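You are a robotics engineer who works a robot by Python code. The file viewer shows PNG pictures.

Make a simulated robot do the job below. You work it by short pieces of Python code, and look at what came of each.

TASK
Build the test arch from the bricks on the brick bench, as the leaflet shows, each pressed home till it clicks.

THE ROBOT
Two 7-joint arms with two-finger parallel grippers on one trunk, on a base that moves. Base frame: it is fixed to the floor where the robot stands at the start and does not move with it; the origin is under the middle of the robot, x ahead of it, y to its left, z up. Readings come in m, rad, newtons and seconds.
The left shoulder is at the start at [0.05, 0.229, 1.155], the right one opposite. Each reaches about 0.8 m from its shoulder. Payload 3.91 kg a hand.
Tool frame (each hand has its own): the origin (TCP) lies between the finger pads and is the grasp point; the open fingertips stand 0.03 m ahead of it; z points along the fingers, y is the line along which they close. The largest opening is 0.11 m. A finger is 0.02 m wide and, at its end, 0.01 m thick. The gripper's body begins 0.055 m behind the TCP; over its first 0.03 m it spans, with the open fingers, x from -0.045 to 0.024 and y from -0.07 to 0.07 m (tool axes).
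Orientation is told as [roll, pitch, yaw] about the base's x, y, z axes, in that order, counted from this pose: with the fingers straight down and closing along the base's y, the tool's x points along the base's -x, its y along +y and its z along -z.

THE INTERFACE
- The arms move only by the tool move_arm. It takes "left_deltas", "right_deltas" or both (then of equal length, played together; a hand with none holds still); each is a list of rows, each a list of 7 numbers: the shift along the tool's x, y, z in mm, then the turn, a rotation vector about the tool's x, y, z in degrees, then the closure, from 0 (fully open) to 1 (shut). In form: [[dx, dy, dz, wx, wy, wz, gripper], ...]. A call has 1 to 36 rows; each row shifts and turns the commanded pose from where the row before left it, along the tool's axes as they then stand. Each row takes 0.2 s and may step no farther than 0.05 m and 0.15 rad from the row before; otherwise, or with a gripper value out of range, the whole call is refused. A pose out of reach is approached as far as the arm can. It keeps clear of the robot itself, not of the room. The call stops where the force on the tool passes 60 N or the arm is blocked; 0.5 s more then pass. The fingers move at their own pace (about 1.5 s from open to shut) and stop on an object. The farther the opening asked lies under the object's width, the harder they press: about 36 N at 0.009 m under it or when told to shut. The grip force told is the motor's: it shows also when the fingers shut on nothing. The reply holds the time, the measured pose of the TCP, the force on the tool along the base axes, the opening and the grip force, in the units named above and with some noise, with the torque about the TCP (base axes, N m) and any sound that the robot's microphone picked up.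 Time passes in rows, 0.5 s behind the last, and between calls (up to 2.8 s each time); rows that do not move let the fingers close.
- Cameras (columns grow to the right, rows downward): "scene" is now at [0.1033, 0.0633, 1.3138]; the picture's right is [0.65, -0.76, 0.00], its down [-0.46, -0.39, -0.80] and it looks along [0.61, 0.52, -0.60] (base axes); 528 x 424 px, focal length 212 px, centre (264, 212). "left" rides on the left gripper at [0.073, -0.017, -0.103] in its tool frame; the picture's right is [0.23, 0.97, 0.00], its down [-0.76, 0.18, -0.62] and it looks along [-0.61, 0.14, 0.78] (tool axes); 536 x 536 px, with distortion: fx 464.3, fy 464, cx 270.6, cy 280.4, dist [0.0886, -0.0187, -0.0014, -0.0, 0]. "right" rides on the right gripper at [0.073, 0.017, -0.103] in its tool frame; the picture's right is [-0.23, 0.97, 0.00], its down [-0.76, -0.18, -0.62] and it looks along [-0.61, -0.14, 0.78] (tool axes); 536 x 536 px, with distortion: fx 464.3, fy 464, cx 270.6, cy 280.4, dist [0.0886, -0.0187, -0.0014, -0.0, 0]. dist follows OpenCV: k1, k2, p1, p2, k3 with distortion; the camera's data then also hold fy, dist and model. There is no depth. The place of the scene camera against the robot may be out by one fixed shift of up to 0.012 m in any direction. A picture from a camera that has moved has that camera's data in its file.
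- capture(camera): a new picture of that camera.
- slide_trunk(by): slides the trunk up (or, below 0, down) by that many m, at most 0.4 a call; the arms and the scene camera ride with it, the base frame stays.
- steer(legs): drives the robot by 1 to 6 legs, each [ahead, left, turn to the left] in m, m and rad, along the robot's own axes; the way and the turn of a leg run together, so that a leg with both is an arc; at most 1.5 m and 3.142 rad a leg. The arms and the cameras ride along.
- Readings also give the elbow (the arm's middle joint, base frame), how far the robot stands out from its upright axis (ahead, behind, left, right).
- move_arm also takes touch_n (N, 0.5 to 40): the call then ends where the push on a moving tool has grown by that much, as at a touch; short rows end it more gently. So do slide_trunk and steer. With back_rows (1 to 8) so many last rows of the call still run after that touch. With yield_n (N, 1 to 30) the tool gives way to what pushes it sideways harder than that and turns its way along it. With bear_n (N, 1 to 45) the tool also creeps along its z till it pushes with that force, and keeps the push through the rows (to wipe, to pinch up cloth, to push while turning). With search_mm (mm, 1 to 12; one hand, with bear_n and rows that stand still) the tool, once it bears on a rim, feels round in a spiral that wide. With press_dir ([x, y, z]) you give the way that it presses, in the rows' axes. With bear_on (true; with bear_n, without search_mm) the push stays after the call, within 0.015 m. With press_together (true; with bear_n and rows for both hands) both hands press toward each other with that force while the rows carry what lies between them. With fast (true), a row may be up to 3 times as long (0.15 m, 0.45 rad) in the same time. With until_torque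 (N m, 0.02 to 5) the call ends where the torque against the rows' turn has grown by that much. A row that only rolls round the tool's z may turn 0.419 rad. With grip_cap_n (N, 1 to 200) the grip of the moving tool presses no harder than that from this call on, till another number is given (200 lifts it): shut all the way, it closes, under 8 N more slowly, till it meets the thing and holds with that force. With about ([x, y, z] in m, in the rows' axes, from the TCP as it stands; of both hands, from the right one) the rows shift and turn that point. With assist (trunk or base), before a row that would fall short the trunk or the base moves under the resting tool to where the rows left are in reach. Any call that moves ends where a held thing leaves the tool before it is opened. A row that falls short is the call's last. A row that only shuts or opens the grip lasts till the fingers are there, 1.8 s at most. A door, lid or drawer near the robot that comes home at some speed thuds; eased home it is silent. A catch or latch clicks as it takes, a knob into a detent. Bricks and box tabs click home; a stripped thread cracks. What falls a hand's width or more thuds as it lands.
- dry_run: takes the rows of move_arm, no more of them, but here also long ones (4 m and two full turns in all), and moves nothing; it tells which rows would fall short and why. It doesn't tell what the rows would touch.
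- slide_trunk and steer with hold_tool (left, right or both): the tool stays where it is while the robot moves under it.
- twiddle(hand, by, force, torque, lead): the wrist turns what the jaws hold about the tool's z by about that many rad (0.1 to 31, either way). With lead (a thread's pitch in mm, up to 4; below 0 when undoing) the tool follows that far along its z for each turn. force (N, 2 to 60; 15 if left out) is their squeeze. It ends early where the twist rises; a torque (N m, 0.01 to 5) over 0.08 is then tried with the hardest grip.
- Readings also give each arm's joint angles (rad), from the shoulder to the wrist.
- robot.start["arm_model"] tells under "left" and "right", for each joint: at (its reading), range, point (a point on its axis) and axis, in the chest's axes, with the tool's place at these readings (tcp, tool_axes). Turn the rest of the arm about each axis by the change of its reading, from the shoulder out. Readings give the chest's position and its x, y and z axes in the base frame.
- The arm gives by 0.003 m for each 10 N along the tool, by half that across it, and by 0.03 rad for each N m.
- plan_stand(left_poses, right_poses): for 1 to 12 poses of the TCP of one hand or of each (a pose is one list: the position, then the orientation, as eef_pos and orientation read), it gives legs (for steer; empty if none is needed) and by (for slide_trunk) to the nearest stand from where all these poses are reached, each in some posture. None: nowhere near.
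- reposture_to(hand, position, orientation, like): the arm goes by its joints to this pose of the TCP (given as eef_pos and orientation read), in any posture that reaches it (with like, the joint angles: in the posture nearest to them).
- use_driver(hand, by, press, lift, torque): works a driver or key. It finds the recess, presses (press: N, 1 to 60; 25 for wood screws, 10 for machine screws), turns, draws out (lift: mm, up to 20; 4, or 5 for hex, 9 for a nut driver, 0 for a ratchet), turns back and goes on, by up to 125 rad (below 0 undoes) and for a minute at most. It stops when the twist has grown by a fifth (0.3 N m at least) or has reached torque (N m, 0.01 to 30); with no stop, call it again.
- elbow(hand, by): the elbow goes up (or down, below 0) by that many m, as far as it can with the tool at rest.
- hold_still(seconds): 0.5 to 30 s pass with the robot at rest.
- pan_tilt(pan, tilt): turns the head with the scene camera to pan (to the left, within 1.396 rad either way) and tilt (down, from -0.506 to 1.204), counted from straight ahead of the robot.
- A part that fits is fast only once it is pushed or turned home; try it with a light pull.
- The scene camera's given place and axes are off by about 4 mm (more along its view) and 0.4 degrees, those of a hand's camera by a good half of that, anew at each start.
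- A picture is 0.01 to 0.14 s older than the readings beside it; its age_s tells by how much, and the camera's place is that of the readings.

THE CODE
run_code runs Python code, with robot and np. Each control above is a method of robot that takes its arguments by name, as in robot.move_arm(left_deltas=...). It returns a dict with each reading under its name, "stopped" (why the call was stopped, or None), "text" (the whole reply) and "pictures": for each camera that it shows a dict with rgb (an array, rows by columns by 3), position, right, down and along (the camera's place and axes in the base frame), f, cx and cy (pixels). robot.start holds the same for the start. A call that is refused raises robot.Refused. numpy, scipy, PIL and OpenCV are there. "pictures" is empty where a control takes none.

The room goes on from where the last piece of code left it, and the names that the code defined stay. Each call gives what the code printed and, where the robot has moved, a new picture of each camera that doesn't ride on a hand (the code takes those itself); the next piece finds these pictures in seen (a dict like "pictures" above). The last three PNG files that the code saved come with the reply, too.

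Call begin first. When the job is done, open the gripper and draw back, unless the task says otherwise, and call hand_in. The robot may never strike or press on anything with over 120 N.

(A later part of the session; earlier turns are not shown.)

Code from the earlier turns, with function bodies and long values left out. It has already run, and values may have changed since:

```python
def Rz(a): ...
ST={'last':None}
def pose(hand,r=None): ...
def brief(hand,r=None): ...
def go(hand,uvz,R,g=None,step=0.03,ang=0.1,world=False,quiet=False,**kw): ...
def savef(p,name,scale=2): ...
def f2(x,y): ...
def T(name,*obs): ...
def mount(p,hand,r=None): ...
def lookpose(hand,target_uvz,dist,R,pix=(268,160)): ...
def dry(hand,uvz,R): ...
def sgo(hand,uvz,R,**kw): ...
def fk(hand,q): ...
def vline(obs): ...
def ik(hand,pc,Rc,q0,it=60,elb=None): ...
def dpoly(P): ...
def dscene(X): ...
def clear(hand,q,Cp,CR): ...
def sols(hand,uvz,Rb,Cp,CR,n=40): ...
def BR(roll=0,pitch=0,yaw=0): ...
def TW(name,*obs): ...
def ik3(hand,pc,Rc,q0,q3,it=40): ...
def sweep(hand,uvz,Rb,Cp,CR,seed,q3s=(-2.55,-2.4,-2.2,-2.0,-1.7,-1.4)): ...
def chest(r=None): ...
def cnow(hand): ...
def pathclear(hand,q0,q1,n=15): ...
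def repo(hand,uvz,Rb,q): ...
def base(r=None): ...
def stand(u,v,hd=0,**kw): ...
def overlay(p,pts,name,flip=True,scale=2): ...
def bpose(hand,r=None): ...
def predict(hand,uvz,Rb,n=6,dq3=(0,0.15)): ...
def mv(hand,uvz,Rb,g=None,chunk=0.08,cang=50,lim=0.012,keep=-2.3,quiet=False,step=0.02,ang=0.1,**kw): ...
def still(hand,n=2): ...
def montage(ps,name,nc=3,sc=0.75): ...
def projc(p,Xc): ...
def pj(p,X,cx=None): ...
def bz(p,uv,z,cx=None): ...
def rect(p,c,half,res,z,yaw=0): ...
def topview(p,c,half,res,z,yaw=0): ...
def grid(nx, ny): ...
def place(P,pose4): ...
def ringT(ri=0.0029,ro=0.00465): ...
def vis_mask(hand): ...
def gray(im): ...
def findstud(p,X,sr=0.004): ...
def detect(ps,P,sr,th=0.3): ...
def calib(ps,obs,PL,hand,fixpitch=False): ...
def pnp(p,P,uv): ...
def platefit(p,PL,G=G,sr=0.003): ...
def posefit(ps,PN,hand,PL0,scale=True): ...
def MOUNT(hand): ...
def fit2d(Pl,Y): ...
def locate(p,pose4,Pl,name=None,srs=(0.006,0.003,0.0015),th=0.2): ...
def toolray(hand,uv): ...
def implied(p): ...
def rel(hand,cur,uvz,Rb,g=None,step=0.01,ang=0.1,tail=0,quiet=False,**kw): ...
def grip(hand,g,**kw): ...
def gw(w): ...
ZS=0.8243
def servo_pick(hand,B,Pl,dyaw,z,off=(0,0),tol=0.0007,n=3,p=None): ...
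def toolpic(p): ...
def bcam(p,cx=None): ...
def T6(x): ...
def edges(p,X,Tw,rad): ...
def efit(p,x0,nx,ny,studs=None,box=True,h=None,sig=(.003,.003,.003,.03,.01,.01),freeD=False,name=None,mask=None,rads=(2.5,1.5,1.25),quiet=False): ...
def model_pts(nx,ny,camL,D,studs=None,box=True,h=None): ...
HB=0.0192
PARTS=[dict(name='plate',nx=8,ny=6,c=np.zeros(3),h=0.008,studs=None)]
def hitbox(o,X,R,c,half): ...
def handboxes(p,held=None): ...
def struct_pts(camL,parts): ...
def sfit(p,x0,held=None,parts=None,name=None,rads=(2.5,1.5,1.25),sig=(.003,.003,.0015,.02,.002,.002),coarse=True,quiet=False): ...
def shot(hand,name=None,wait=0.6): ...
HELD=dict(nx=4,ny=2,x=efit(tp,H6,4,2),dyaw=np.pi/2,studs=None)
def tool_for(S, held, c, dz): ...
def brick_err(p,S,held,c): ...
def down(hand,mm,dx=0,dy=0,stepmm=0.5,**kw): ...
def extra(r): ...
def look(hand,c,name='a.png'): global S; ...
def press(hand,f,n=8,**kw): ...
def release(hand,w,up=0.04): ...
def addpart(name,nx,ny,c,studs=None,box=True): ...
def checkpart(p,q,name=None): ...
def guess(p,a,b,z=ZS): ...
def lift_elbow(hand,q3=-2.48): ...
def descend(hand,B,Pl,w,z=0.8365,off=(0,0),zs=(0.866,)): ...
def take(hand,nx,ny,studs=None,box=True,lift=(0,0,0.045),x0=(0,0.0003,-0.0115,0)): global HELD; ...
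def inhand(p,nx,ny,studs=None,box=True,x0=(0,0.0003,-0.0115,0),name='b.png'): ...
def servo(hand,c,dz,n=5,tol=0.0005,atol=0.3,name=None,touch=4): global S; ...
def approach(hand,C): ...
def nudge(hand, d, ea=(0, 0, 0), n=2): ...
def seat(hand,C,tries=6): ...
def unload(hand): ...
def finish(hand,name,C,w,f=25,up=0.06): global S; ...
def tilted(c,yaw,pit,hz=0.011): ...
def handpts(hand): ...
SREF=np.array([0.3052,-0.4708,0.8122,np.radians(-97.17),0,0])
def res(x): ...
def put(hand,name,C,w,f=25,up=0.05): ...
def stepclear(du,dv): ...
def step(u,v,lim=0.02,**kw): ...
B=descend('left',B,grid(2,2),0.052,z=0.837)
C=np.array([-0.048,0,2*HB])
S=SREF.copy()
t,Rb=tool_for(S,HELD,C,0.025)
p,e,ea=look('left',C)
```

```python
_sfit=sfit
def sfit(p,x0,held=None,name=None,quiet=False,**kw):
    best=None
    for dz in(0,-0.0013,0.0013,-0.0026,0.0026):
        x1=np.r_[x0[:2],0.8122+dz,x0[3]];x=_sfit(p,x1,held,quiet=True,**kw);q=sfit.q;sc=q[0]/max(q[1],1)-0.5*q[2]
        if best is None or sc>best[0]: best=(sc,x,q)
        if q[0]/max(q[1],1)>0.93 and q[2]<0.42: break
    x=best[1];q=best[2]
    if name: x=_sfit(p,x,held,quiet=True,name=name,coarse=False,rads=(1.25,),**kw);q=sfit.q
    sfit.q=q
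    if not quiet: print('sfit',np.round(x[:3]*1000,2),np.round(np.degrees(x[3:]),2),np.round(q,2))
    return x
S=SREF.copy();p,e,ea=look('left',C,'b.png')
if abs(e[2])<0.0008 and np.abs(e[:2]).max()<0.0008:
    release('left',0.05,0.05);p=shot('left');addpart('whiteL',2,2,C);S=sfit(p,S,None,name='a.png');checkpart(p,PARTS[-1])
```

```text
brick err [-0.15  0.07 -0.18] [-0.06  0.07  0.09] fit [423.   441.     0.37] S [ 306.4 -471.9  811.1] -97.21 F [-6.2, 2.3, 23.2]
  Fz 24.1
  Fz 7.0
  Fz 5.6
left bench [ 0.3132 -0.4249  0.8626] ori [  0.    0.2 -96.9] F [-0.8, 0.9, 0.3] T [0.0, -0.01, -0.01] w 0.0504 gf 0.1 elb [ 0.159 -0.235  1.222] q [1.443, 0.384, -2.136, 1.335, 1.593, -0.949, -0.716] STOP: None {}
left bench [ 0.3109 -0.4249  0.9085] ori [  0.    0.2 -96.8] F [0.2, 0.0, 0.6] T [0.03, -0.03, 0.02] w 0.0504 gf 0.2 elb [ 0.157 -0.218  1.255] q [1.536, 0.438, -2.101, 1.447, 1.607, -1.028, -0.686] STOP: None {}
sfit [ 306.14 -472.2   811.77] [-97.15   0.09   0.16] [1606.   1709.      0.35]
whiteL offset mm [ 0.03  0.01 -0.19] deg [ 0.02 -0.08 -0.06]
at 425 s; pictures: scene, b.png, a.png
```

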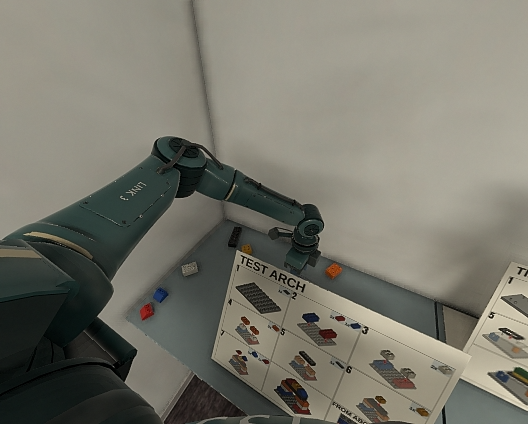

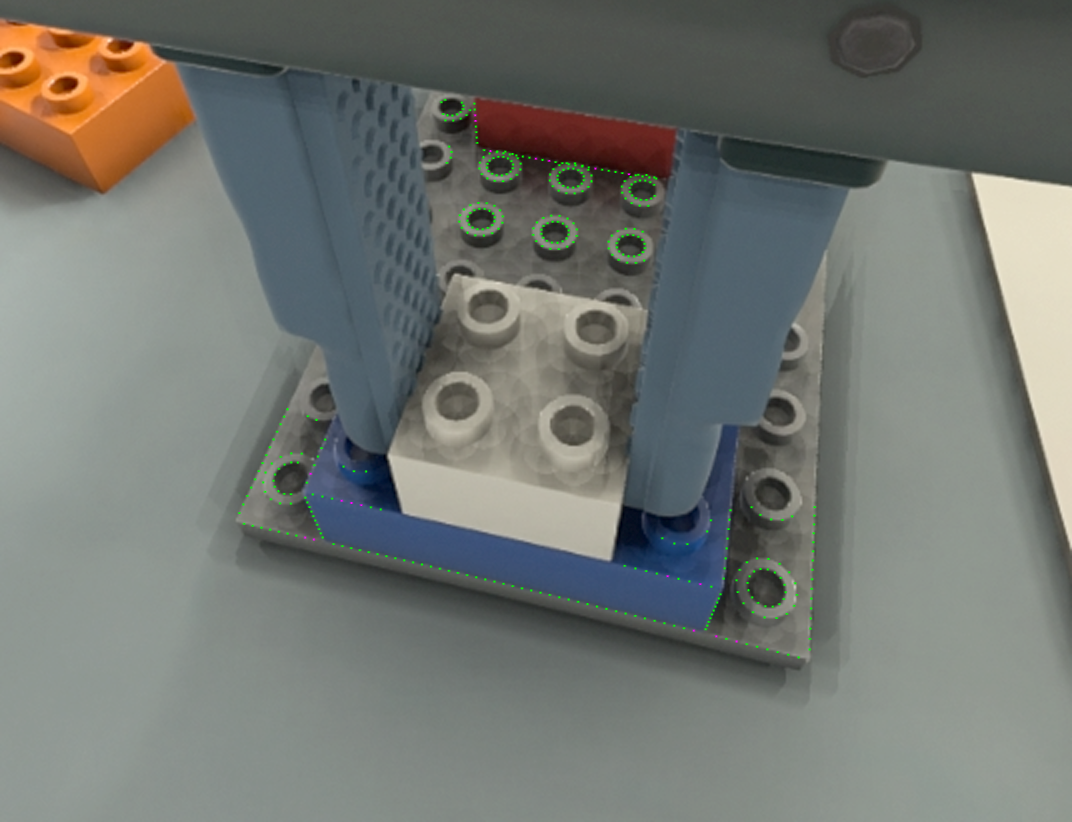

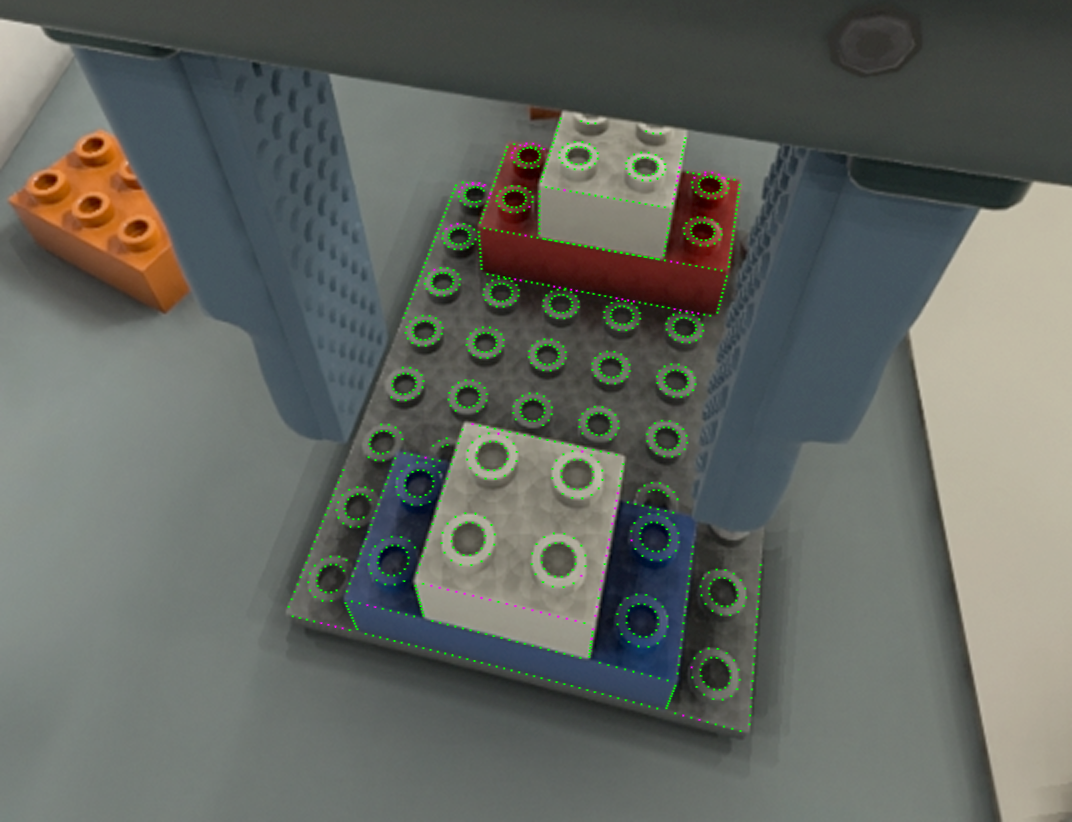

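```python
SREF=np.array([0.306,-0.4718,0.8122,np.radians(-97.14),0,0])
B=locate(p,[0.4334,-0.5127,ZS,np.radians(-24.6)],grid(3,2))
mv('left',(0.35,-0.45,0.94),BR(0,0,-50));lift_elbow('left')
mv('left',(0.405,-0.497,0.90),BR(0,-22,-24.6),g=gw(0.054));lift_elbow('left')
p=shot('left','a.png');B=locate(p,[0.4334,-0.5127,ZS,np.radians(-24.6)],grid(3,2))
for uv in [(400,480),(700,560)]: print(bz(p,f2(*uv),0.8))
```

```text
located [ 432.  -514.6  824.3] yaw -24.59 n 4 scale 1.0055 err mm 0.09 ncc [0.46 0.51 0.5  0.55]
left bench [ 0.3512 -0.4488  0.9408] ori [ -0.1  -0.1 -50. ] F [-0.3, 0.0, 0.9] T [0.0, 0.0, 0.02] w 0.0504 gf 0.0 elb [ 0.17  -0.259  1.274] q [1.595, 0.307, -2.128, 1.258, 1.784, -1.058, 0.01] STOP: None {}
   clear [0.112 0.174 0.075 0.081 0.354 0.052]
  elbow [1.756, 0.178, -2.449, 1.265, 2.115, -0.867, -0.079] [0.123 0.211 0.075 0.081 0.355 0.053]
left bench [ 0.4054 -0.4956  0.903 ] ori [ -0.2 -21.9 -24.5] F [-0.3, -0.5, 0.2] T [0.03, 0.01, 0.02] w 0.0543 gf 0.1 elb [ 0.174 -0.284  1.247] q [1.511, 0.218, -2.204, 1.182, 1.491, -0.63, 0.693] STOP: None {}
   clear [0.079 0.199 0.086 0.116 0.388 0.033]
  elbow [1.623, 0.115, -2.457, 1.185, 1.726, -0.469, 0.682] [0.09  0.228 0.086 0.116 0.387 0.033]
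located [ 431.7 -513.8  824.3] yaw -24.63 n 6 scale 1.0056 err mm 0.17 ncc [0.56 0.6  0.54 0.62 0.57 0.59]
[ 0.6178 -0.5019  0.8   ]
[ 0.5535 -0.598   0.8   ]
at 433 s; pictures: scene, a.png
```

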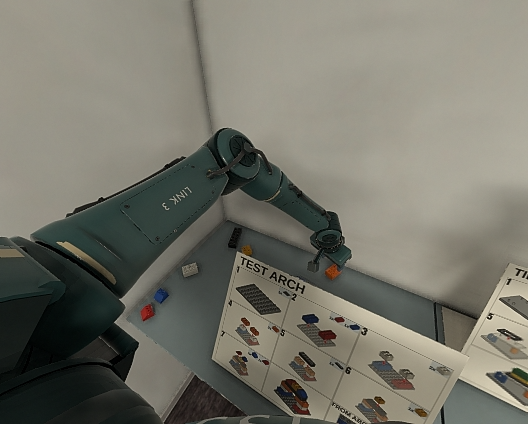

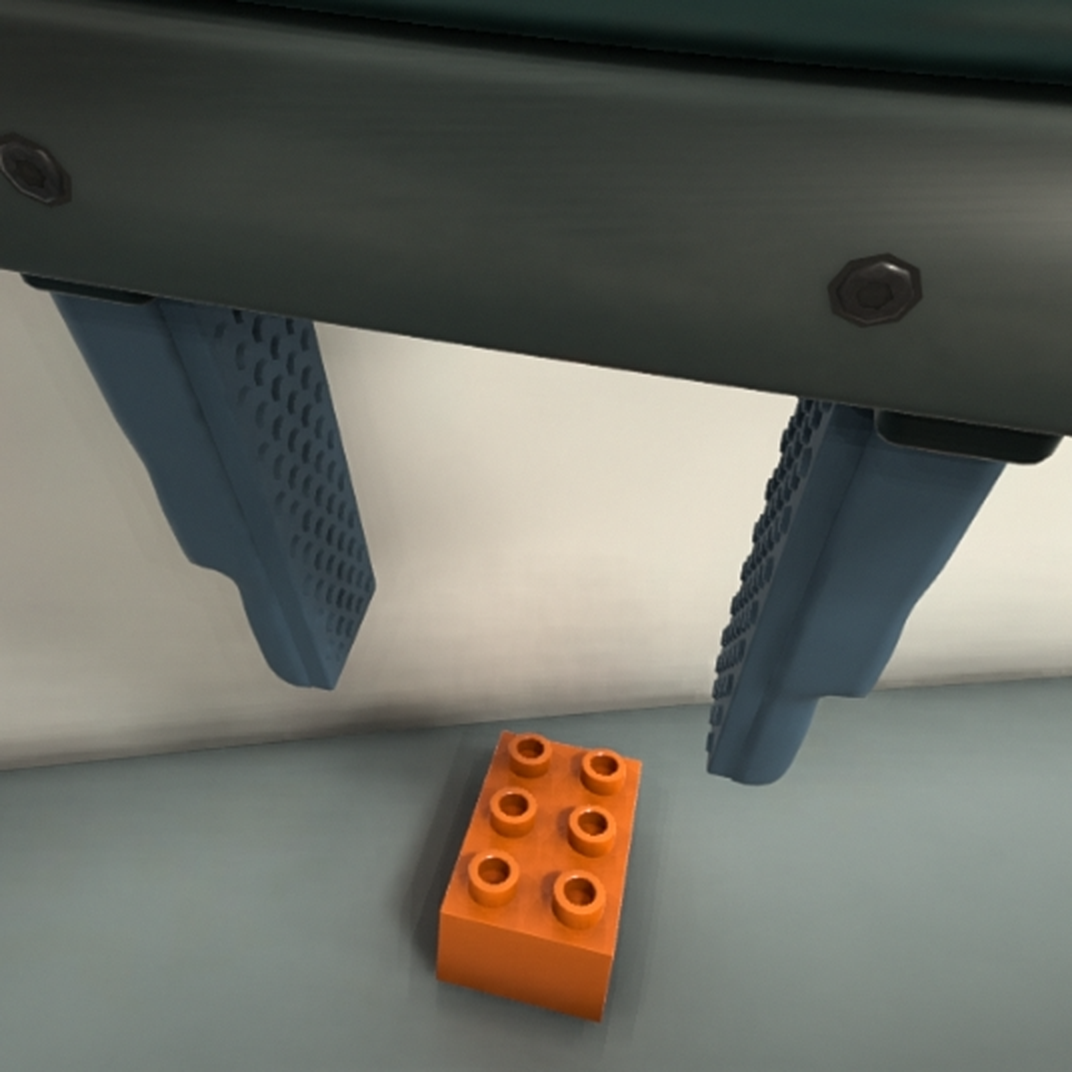

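```python
hd=np.degrees(B[3]);c=B[:3]+Rz(B[3])@[-0.007,0,0]
t,Rb=tilted(c,hd,-22,0.0135);print(t)
mv('left',t+[-0.003,0.001,0.028],Rb,keep=None);lift_elbow('left')
p=shot('left');B=locate(p,B,grid(3,2));c=B[:3]+Rz(B[3])@[-0.007,0,0];t,Rb=tilted(c,np.degrees(B[3]),-22,0.0135)
c_,ok=predict('left',t,Rb);print(c_,ok);assert c_.min()>0.012
r=rel('left',implied(p),t,Rb,step=0.004,touch_n=5);print(cnow('left'))
p=shot('left','a.png');B=locate(p,B,grid(3,2));print(implied(p)[0]-tilted(B[:3]+Rz(B[3])@[-0.007,0,0],np.degrees(B[3]),-22,0.0135)[0])
```

```text
[ 0.4168 -0.5069  0.8367]
left bench [ 0.4132 -0.5067  0.8637] ori [ -0.1 -22.1 -24.6] F [-0.4, -0.1, 0.8] T [0.05, 0.05, 0.02] w 0.0543 gf 0.1 elb [ 0.175 -0.312  1.226] q [1.424, 0.113, -2.272, 0.993, 1.604, -0.555, 0.599] STOP: None {}
   clear [0.06  0.233 0.077 0.142 0.4   0.024]
  elbow [1.484, 0.065, -2.417, 1.004, 1.749, -0.478, 0.593] [0.066 0.247 0.079 0.141 0.4   0.026]
located [ 432.6 -514.7  824.3] yaw -24.47 n 6 scale 1.0118 err mm 0.27 ncc [0.57 0.56 0.53 0.57 0.5  0.49]
[[0.0394 0.2445 0.074 ]
 [0.1445 0.398  0.021 ]] True
left bench [ 0.419  -0.5065  0.8371] ori [  0.3 -22.1 -24.8] F [0.2, -0.9, -0.2] T [-0.01, 0.04, 0.04] w 0.0543 gf 0.0 elb [ 0.169 -0.325  1.193] q [1.335, 0.089, -2.217, 0.874, 1.587, -0.562, 0.527] STOP: None {}
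[[0.0373 0.2408 0.0732]
 [0.1589 0.3987 0.0195]]
located [ 434.6 -514.2  824.3] yaw -24.73 n 6 scale 1.0215 err mm 0.44 ncc [0.51 0.53 0.55 0.59 0.5  0.47]
[-0.0001  0.0005  0.0014]
at 438 s; pictures: scene, a.png
```

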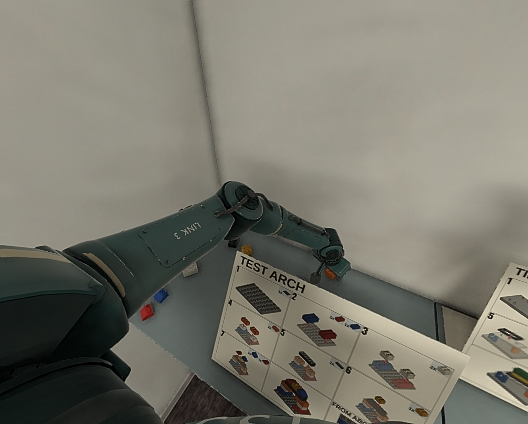

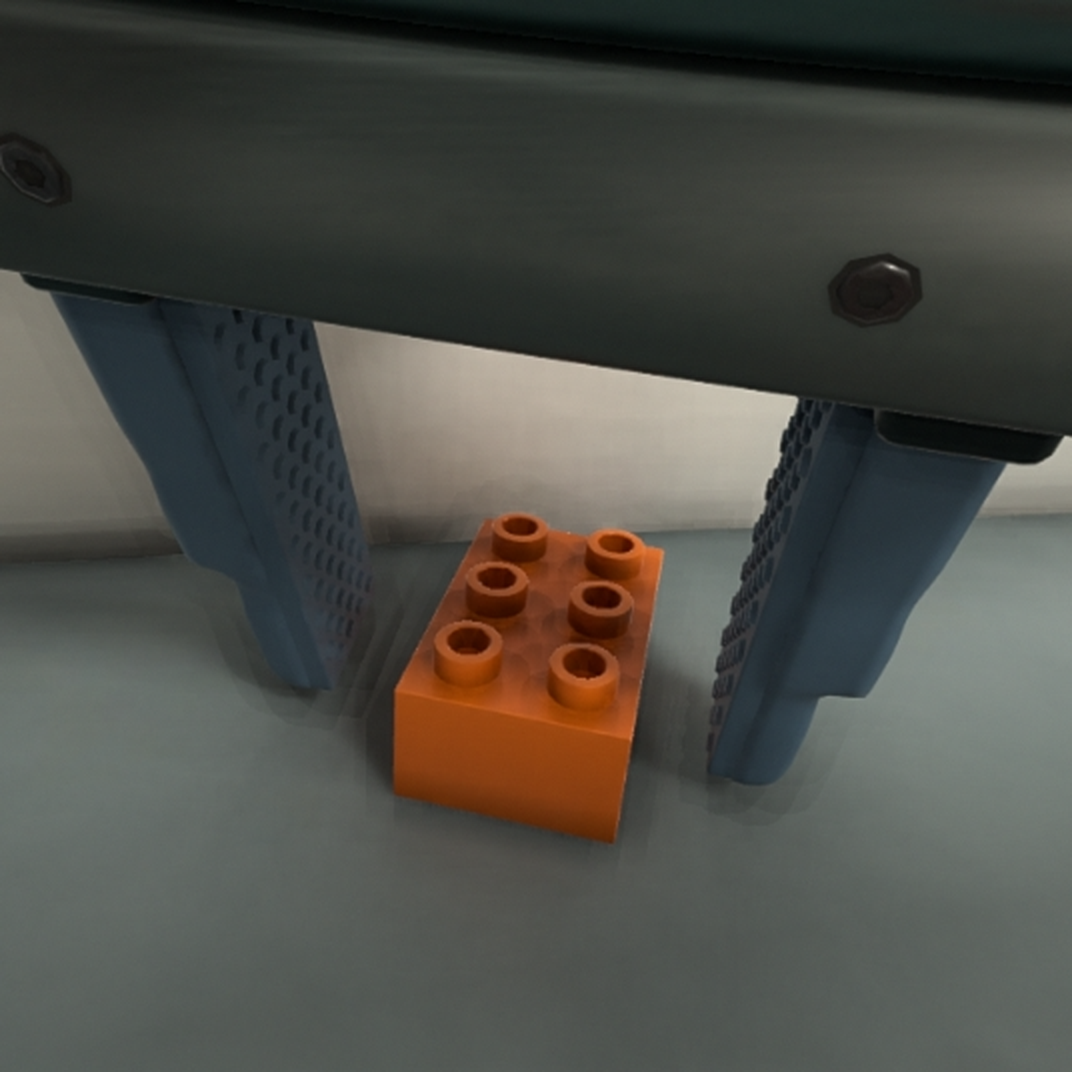

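```python
r=grip('left',1.0);cur=bpose('left');zg=cur[0][2];rel('left',cur,cur[0]+[-0.012,0.003,0.06],cur[1],step=0.006)
mv('left',(0.39,-0.42,0.91),BR(0,-22,-30));mv('left',(0.345,-0.305,0.90),BR(0,-22,-45));lift_elbow('left')
mv('left',(0.345,-0.305,zg+0.008),BR(0,-22,-45))
cur=bpose('left');r=rel('left',cur,cur[0]+[0,0,-0.014],cur[1],step=0.001,touch_n=3);extra(r)
p=shot('left','a.png')
```

```text
left bench [ 0.4191 -0.5067  0.8372] ori [  0.3 -22.2 -24.8] F [0.5, 0.0, -0.1] T [-0.02, -0.02, 0.02] w 0.0303 gf 36.0 elb [ 0.169 -0.325  1.193] q [1.335, 0.089, -2.218, 0.876, 1.587, -0.562, 0.527] STOP: None {}
left bench [ 0.4048 -0.5048  0.8968] ori [  0.3 -22.2 -24.8] F [0.6, -0.4, 0.0] T [-0.05, -0.01, -0.03] w 0.0303 gf 36.3 elb [ 0.175 -0.288  1.24 ] q [1.487, 0.202, -2.182, 1.161, 1.457, -0.646, 0.705] STOP: None {}
left bench [ 0.3917 -0.4196  0.9086] ori [  0.1 -22.  -29.9] F [-0.2, -0.3, 0.8] T [-0.03, 0.02, 0.0] w 0.0303 gf 36.0 elb [ 0.155 -0.216  1.264] q [1.567, 0.438, -2.246, 1.346, 1.515, -0.56, 0.499] STOP: None {}
   clear [0.074 0.134 0.097 0.105 0.309 0.042]
left bench [ 0.3437 -0.3027  0.9019] ori [  0.1 -22.2 -44.9] F [0.6, -0.2, -0.5] T [0.01, -0.01, 0.0] w 0.0303 gf 36.3 elb [ 0.088 -0.12   1.253] q [1.497, 0.827, -2.143, 1.484, 1.651, -0.56, -0.175] STOP: None {}
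   clear [0.069 0.035 0.134 0.091 0.19  0.079]
  elbow [1.717, 0.703, -2.496, 1.503, 1.946, -0.382, -0.262] [0.068 0.061 0.134 0.09  0.191 0.079]
left bench [ 0.3445 -0.3053  0.8438] ori [  0.1 -22.2 -45.2] F [0.3, 0.3, 0.1] T [0.04, 0.03, -0.04] w 0.0303 gf 35.8 elb [ 0.109 -0.144  1.231] q [1.464, 0.716, -2.292, 1.363, 1.808, -0.401, -0.274] STOP: None {}
   clear [0.066 0.061 0.134 0.114 0.19  0.079]
left bench [ 0.3445 -0.3053  0.8371] ori [  0.1 -22.1 -45.2] F [0.1, -0.2, 0.6] T [0.01, -0.02, 0.0] w 0.0303 gf 36.1 elb [ 0.102 -0.138  1.211] q [1.367, 0.744, -2.147, 1.333, 1.709, -0.464, -0.265] STOP: stopped in row 10 (left hand): the force on the tool changed by as much as was asked; the commanded pose now lies on the row's line, as far along as the tool got {}
   >> stopped in row 10 (left hand): the force on the tool changed by as much as was asked; the commanded pose now lies on the row's line, as far along as the tool got
at 456 s; pictures: scene, a.png
```

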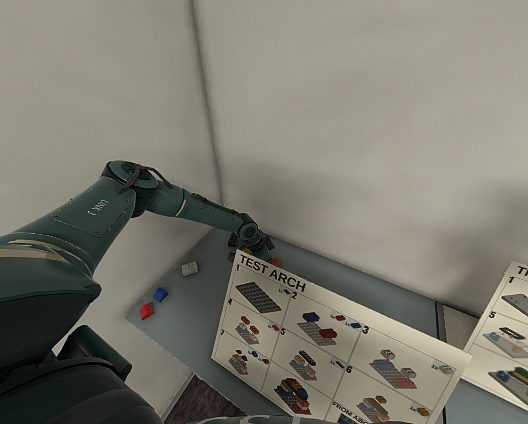

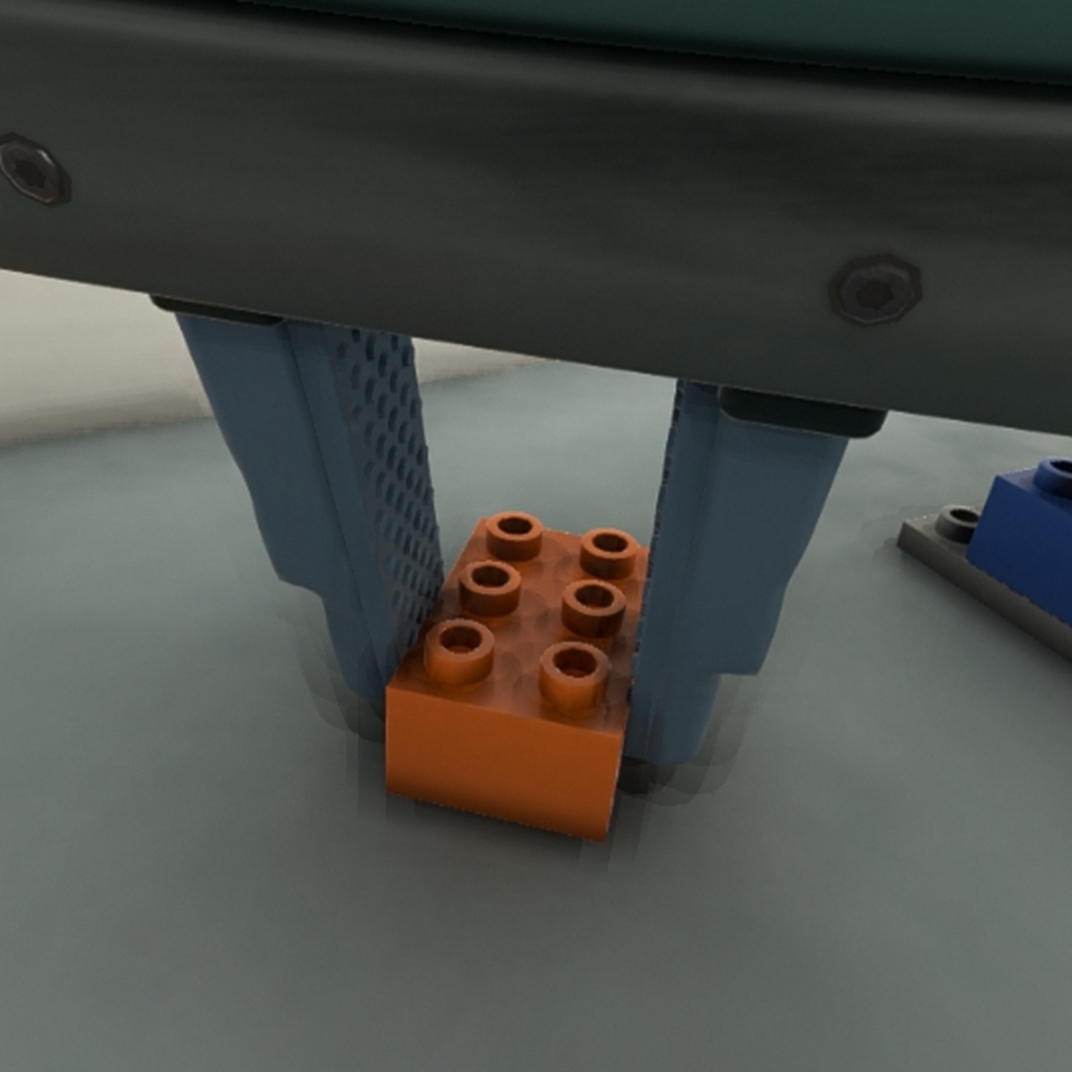

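```python
r=grip('left',gw(0.054));cur=bpose('left');rel('left',cur,cur[0]+[0,0,0.045],cur[1],step=0.006)
B=np.r_[np.array([0.3445,-0.3053])+0.0165*np.array([0.707,-0.707]),ZS,np.radians(-45.2)]
mv('left',(0.351,-0.311,0.89),BR(0,0,-45.2));lift_elbow('left')
p=shot('left');B=locate(p,B,grid(3,2))
B=descend('left',B,grid(3,2),0.052,z=0.835,off=(-0.008,0))
p=take('left',3,2,lift=(0,0,0.07),x0=(0.008,0,-0.010,0))
C=np.array([-0.040,0,3*HB]);S=SREF.copy();t,Rb=tool_for(S,HELD,C,0.025)
mv('left',(0.33,-0.35,0.925),BR(0,0,-80));mv('left',t+[0,0,0.015],Rb);lift_elbow('left');mv('left',t,Rb)
p,e,ea=look('left',C)
```

```text
left bench [ 0.3446 -0.3054  0.8371] ori [  0.1 -22.2 -45.2] F [-0.5, -0.7, -0.4] T [-0.01, 0.05, 0.0] w 0.0543 gf 0.0 elb [ 0.101 -0.135  1.214] q [1.367, 0.744, -2.147, 1.333, 1.709, -0.464, -0.265] STOP: None {}
left bench [ 0.3459 -0.306   0.8817] ori [  0.1 -22.1 -45.3] F [0.5, -0.1, -0.5] T [-0.03, 0.01, 0.0] w 0.0543 gf 0.1 elb [ 0.092 -0.126  1.238] q [1.468, 0.805, -2.14, 1.447, 1.667, -0.543, -0.201] STOP: None {}
left bench [ 0.3505 -0.3102  0.888 ] ori [  0.    0.1 -45.5] F [-0.2, 0.2, -0.2] T [0.0, 0.03, 0.0] w 0.0543 gf 0.1 elb [ 0.138 -0.179  1.246] q [1.513, 0.574, -2.166, 1.241, 1.745, -0.967, -0.169] STOP: None {}
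   clear [0.085 0.098 0.075 0.104 0.221 0.054]
  elbow [1.644, 0.475, -2.445, 1.244, 1.993, -0.819, -0.225] [0.093 0.122 0.076 0.103 0.221 0.054]
located [ 354.7 -314.9  824.3] yaw -45.7 n 6 scale 1.0008 err mm 0.02 ncc [0.65 0.67 0.66 0.66 0.57 0.62]
left bench [ 0.3473 -0.3086  0.8648] ori [  0.1  -0.1 -45.5] F [-1.1, 0.1, -0.1] T [-0.02, -0.02, -0.05] w 0.0525 gf 0.1 elb [ 0.152 -0.205  1.258] q [1.573, 0.468, -2.417, 1.199, 1.96, -0.799, -0.225] STOP: None {}
   clear [0.079 0.125 0.078 0.112 0.221 0.056]
located [ 356.7 -315.   824.3] yaw -45.72 n 6 scale 1.0116 err mm 0.22 ncc [0.64 0.63 0.59 0.63 0.53 0.58]
  err [ 3.2 -0.4 -2.6] [-0.1   0.02 -0.27]
pred True [0.059 0.116 0.077 0.116 0.219 0.055]
located [ 356.  -314.   824.3] yaw -45.7 n 6 scale 1.0013 err mm 0.05 ncc [0.62 0.63 0.59 0.62 0.56 0.59]
  err [ -1.4   0.4 -27.7] [-0.08 -0.02 -0.21]
located [ 355.6 -315.8  824.3] yaw -45.68 n 6 scale 1.0141 err mm 0.24 ncc [0.61 0.56 0.56 0.57 0.51 0.54]
  err [ 0.6 -0.2 -2.1] [-0.1   0.03  0.26]
located [ 355.7 -315.3  824.3] yaw -45.73 n 6 scale 1.0097 err mm 0.19 ncc [0.6  0.57 0.56 0.6  0.54 0.55]
  err [-0.6 -0.4  0.4] [-0.15  0.05  0.24]
[0.059 0.116 0.075 0.129 0.22  0.053]
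left bench [ 0.3498 -0.3086  0.8344] ori [ -0.5  -0.2 -45.5] F [0.3, 0.6, 0.2] T [0.01, 0.03, 0.01] w 0.0306 gf 35.7 elb [ 0.138 -0.197  1.21 ] q [1.382, 0.511, -2.154, 1.089, 1.763, -0.897, -0.239] STOP: None {}
left bench [ 0.3517 -0.3086  0.9048] ori [ -0.5  -0.2 -45.5] F [-0.6, -0.2, -0.1] T [-0.01, 0.01, 0.02] w 0.0306 gf 36.2 elb [ 0.13  -0.176  1.253] q [1.517, 0.597, -2.128, 1.255, 1.735, -0.997, -0.176] STOP: None {}
located [  8.1   0.3 -10. ] yaw -0.33 n 6 scale 1.0094 err mm 0.2 ncc [0.52 0.54 0.43 0.52 0.49 0.52]
efit [ 7.46  0.13 -9.07] [-0.31  0.    0.  ] n 179 / 192 rms 0.29 {}
efit [ 7.74  0.23 -9.41] [-0.37  0.   -0.  ] n 298 / 332 rms 0.35 {}
left bench [ 0.3319 -0.351   0.9249] ori [  0.1   0.2 -80.2] F [-0.2, -0.1, -0.1] T [0.02, -0.01, -0.02] w 0.0306 gf 35.8 elb [ 0.137 -0.178  1.266] q [1.581, 0.585, -2.124, 1.421, 1.669, -1.031, -0.595] STOP: None {}
   clear [0.088 0.096 0.097 0.083 0.231 0.08 ]
left bench [ 0.3114 -0.4257  0.9206] ori [  0.1   0.3 -97.1] F [0.3, -0.3, 0.3] T [0.0, 0.0, -0.02] w 0.0306 gf 36.2 elb [ 0.158 -0.223  1.27 ] q [1.581, 0.424, -2.149, 1.463, 1.648, -1.005, -0.682] STOP: None {}
   clear [0.077 0.14  0.117 0.066 0.3   0.105]
  elbow [1.751, 0.286, -2.45, 1.463, 1.922, -0.792, -0.742] [0.078 0.176 0.116 0.066 0.299 0.104]
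left bench [ 0.3128 -0.4236  0.9055] ori [  0.1   0.2 -97. ] F [-0.3, -0.7, -0.4] T [0.01, 0.01, 0.0] w 0.0306 gf 36.3 elb [ 0.166 -0.258  1.299] q [1.7, 0.297, -2.417, 1.431, 1.88, -0.805, -0.74] STOP: None {}
   clear [0.076 0.174 0.114 0.076 0.298 0.102]
  brick err [-0.72  0.14 24.88] [ 0.05 -0.03 -0.09] fit [564.   597.     0.36] S [ 306.3 -473.1  812.3] -97.14 F [0.2, -0.2, 0.3]
at 481 s; pictures: scene, b.png, a.png
```

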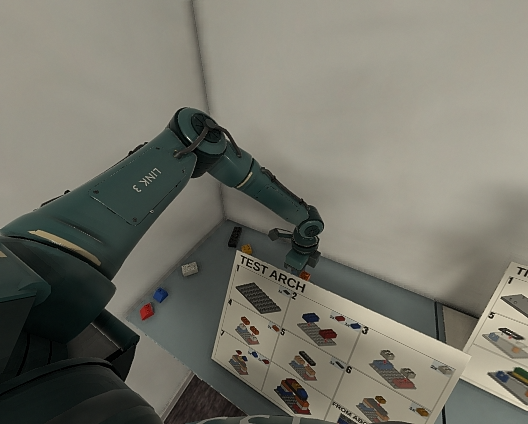

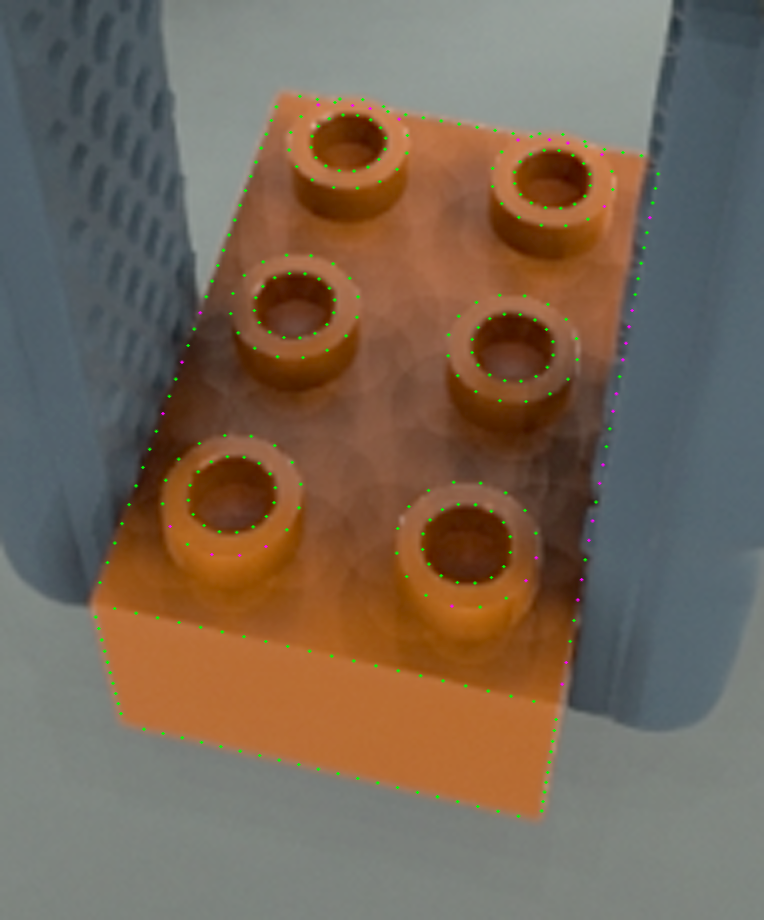

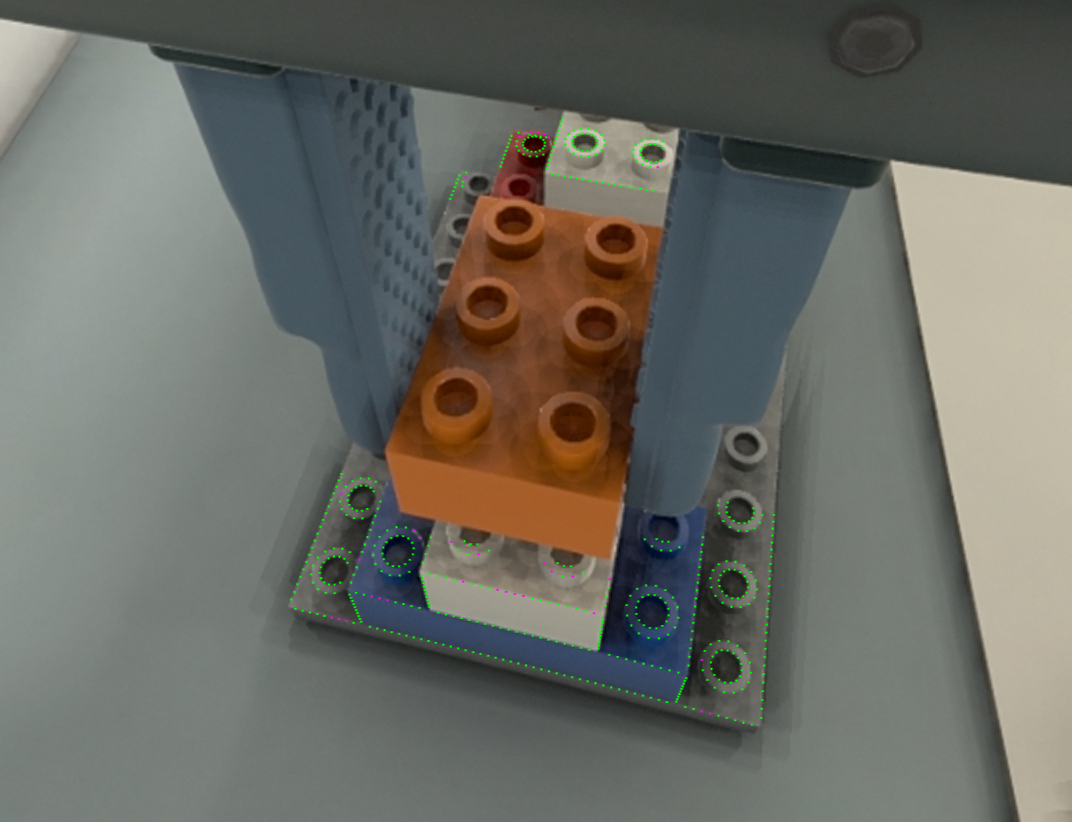

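```python
put('left','orangeL',C,0.05)
```

```text
brick err [-0.8   0.21 24.87] [ 0.05 -0.06 -0.08] fit [570.   592.     0.38] S [ 306.3 -473.2  812.3] -97.14 cl 0.075
  brick err [-0.73 -0.73 13.5 ] [ 0.04  0.01 -0.05] fit [478.   507.     0.38] S [ 305.6 -471.2  811.9] -97.19 cl 0.071
  brick err [-0.82 -0.6  13.54] [ 0.03  0.01 -0.07] fit [479.   504.     0.37] S [ 305.5 -471.2  811.9] -97.16 cl 0.071
  brick err [ 0.29 -0.03  7.7 ] [-0.23 -0.11  0.2 ] fit [469.   491.     0.37] S [ 306.5 -470.9  811.7] -97.22 cl 0.067
  brick err [ 0.34 -0.07  7.67] [-0.23 -0.1   0.2 ] fit [456.   492.     0.36] S [ 306.5 -470.9  811.7] -97.23 F [0.6, -0.7, 0.1]
  brick err [ 0.21 -0.11  2.52] [-0.14 -0.09  0.1 ] fit [474.   495.     0.36] S [ 307.5 -473.7  812.6] -97.01 F [0.9, 0.5, 2.1]
seated True
left bench [ 0.3118 -0.4264  0.8789] ori [ -0.3   0.  -96.7] F [-5.5, 3.0, 25.6] T [-0.01, 0.28, -0.07] w 0.0306 gf 36.5 elb [ 0.159 -0.236  1.241] q [1.459, 0.38, -2.14, 1.333, 1.618, -0.96, -0.724] STOP: None {'heard': 'click'}
   >> heard: click
  brick err [ 0.25 -0.06 -0.66] [-0.21 -0.06  0.05] fit [453.   473.     0.36] S [ 306.9 -473.4  812. ] -97.09 F [-6.6, 3.0, 25.3]
  Fz 24.7
  Fz 5.2
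left bench [ 0.3126 -0.4269  0.8794] ori [ -0.2   0.  -96.7] F [0.4, -0.3, 0.5] T [0.0, -0.03, 0.01] w 0.0498 gf 0.2 elb [ 0.156 -0.235  1.244] q [1.463, 0.386, -2.136, 1.349, 1.607, -0.96, -0.71] STOP: None {}
left bench [ 0.3128 -0.4259  0.9225] ori [ -0.2   0.  -96.7] F [-0.4, -0.1, -0.6] T [-0.03, -0.01, 0.01] w 0.0498 gf 0.2 elb [ 0.158 -0.221  1.268] q [1.546, 0.436, -2.101, 1.447, 1.623, -1.033, -0.689] STOP: None {}
sfit [ 307.34 -475.12  812.93] [-97.23   0.14   0.03] [1608.   1712.      0.37]
orangeL offset mm [-0.04 -0.01 -0.1 ] deg [ 0.16 -0.1   0.18]
at 498 s; pictures: scene, a.png
```

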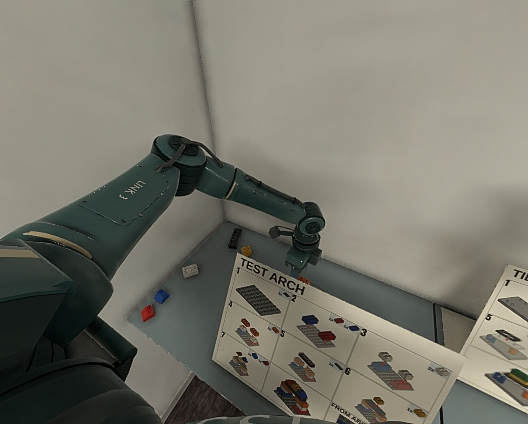

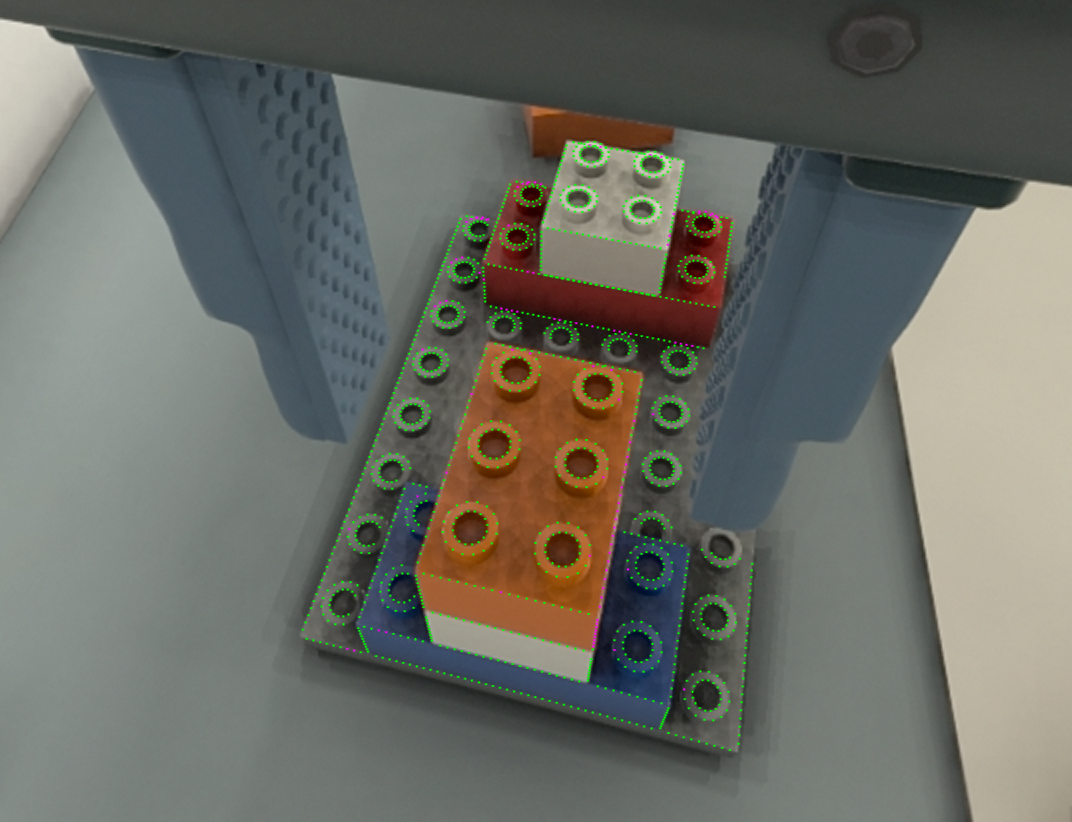

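```python
SREF=np.array([0.307,-0.474,0.8122,np.radians(-97.14),0,0])
mv('left',(0.315,-0.40,0.97),BR(0,0,-90));mv('left',(0.345,-0.26,0.97),BR(0,0,-70));lift_elbow('left')
mv('right',(0.31,-0.70,1.17),BR(0,0,-80));mv('right',(0.315,-0.62,1.02),BR(0,0,-120));mv('right',(0.305,-0.60,0.92),BR(0,0,-165.5),g=gw(0.05));lift_elbow('right')
p=shot('right','a.png');B=locate(p,[0.3076,-0.5962,ZS,np.radians(14.46-180)],grid(3,2))
```

```text
left bench [ 0.3137 -0.4002  0.9697] ori [  0.    0.1 -89.9] F [-0.1, 1.0, -0.7] T [0.04, 0.0, 0.0] w 0.0498 gf 0.0 elb [ 0.146 -0.195  1.302] q [1.695, 0.522, -2.136, 1.546, 1.705, -1.075, -0.613] STOP: None {}
   clear [0.105 0.112 0.113 0.065 0.275 0.102]
left bench [ 0.3442 -0.2627  0.9694] ori [ -0.2  -0.1 -70.1] F [-0.5, -0.8, -0.1] T [0.0, 0.03, 0.0] w 0.0498 gf 0.1 elb [ 0.103 -0.133  1.29 ] q [1.669, 0.759, -2.124, 1.386, 1.749, -1.11, -0.661] STOP: None {}
   clear [0.136 0.052 0.083 0.103 0.149 0.062]
  elbow [1.841, 0.637, -2.464, 1.386, 2.002, -0.927, -0.726] [0.134 0.079 0.084 0.102 0.15  0.063]
right bench [ 0.3097 -0.6986  1.1707] ori [  0.1   0.1 -79.5] F [-0.3, -0.6, -0.8] T [-0.03, 0.01, -0.01] w 0.0502 gf 0.1 elb [ 0.112 -0.913  1.436] q [2.196, 0.442, -2.204, 1.588, -0.991, 1.278, -0.873] STOP: None {}
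   clear [0.26  0.62  0.118 0.118 0.571 0.101]
right bench [ 0.315  -0.6183  1.0221] ori [   0.    -0.2 -119.7] F [-0.8, -0.5, 0.3] T [-0.01, 0.0, 0.0] w 0.0502 gf 0.1 elb [ 0.167 -0.837  1.361] q [1.874, 0.19, -2.238, 1.459, -1.15, 1.038, 0.0] STOP: None {}
   clear [0.137 0.539 0.114 0.051 0.512 0.092]
right bench [ 0.3035 -0.6005  0.9215] ori [  -0.1    0.2 -165.4] F [0.1, -1.0, 0.6] T [-0.02, -0.02, 0.03] w 0.0502 gf 0.0 elb [ 0.181 -0.82   1.277] q [1.592, 0.133, -2.203, 1.335, -1.382, 0.963, 0.885] STOP: None {}
   clear [0.072 0.522 0.123 0.072 0.507 0.074]
  elbow [1.728, 0.012, -2.442, 1.34, -1.105, 0.794, 0.808] [0.07  0.522 0.125 0.07  0.508 0.076]
located [ 308.8 -597.7  824.3] yaw -165.45 n 6 scale 0.9983 err mm 0.04 ncc [0.68 0.63 0.72 0.7  0.61 0.61]
at 521 s; pictures: scene, a.png
```

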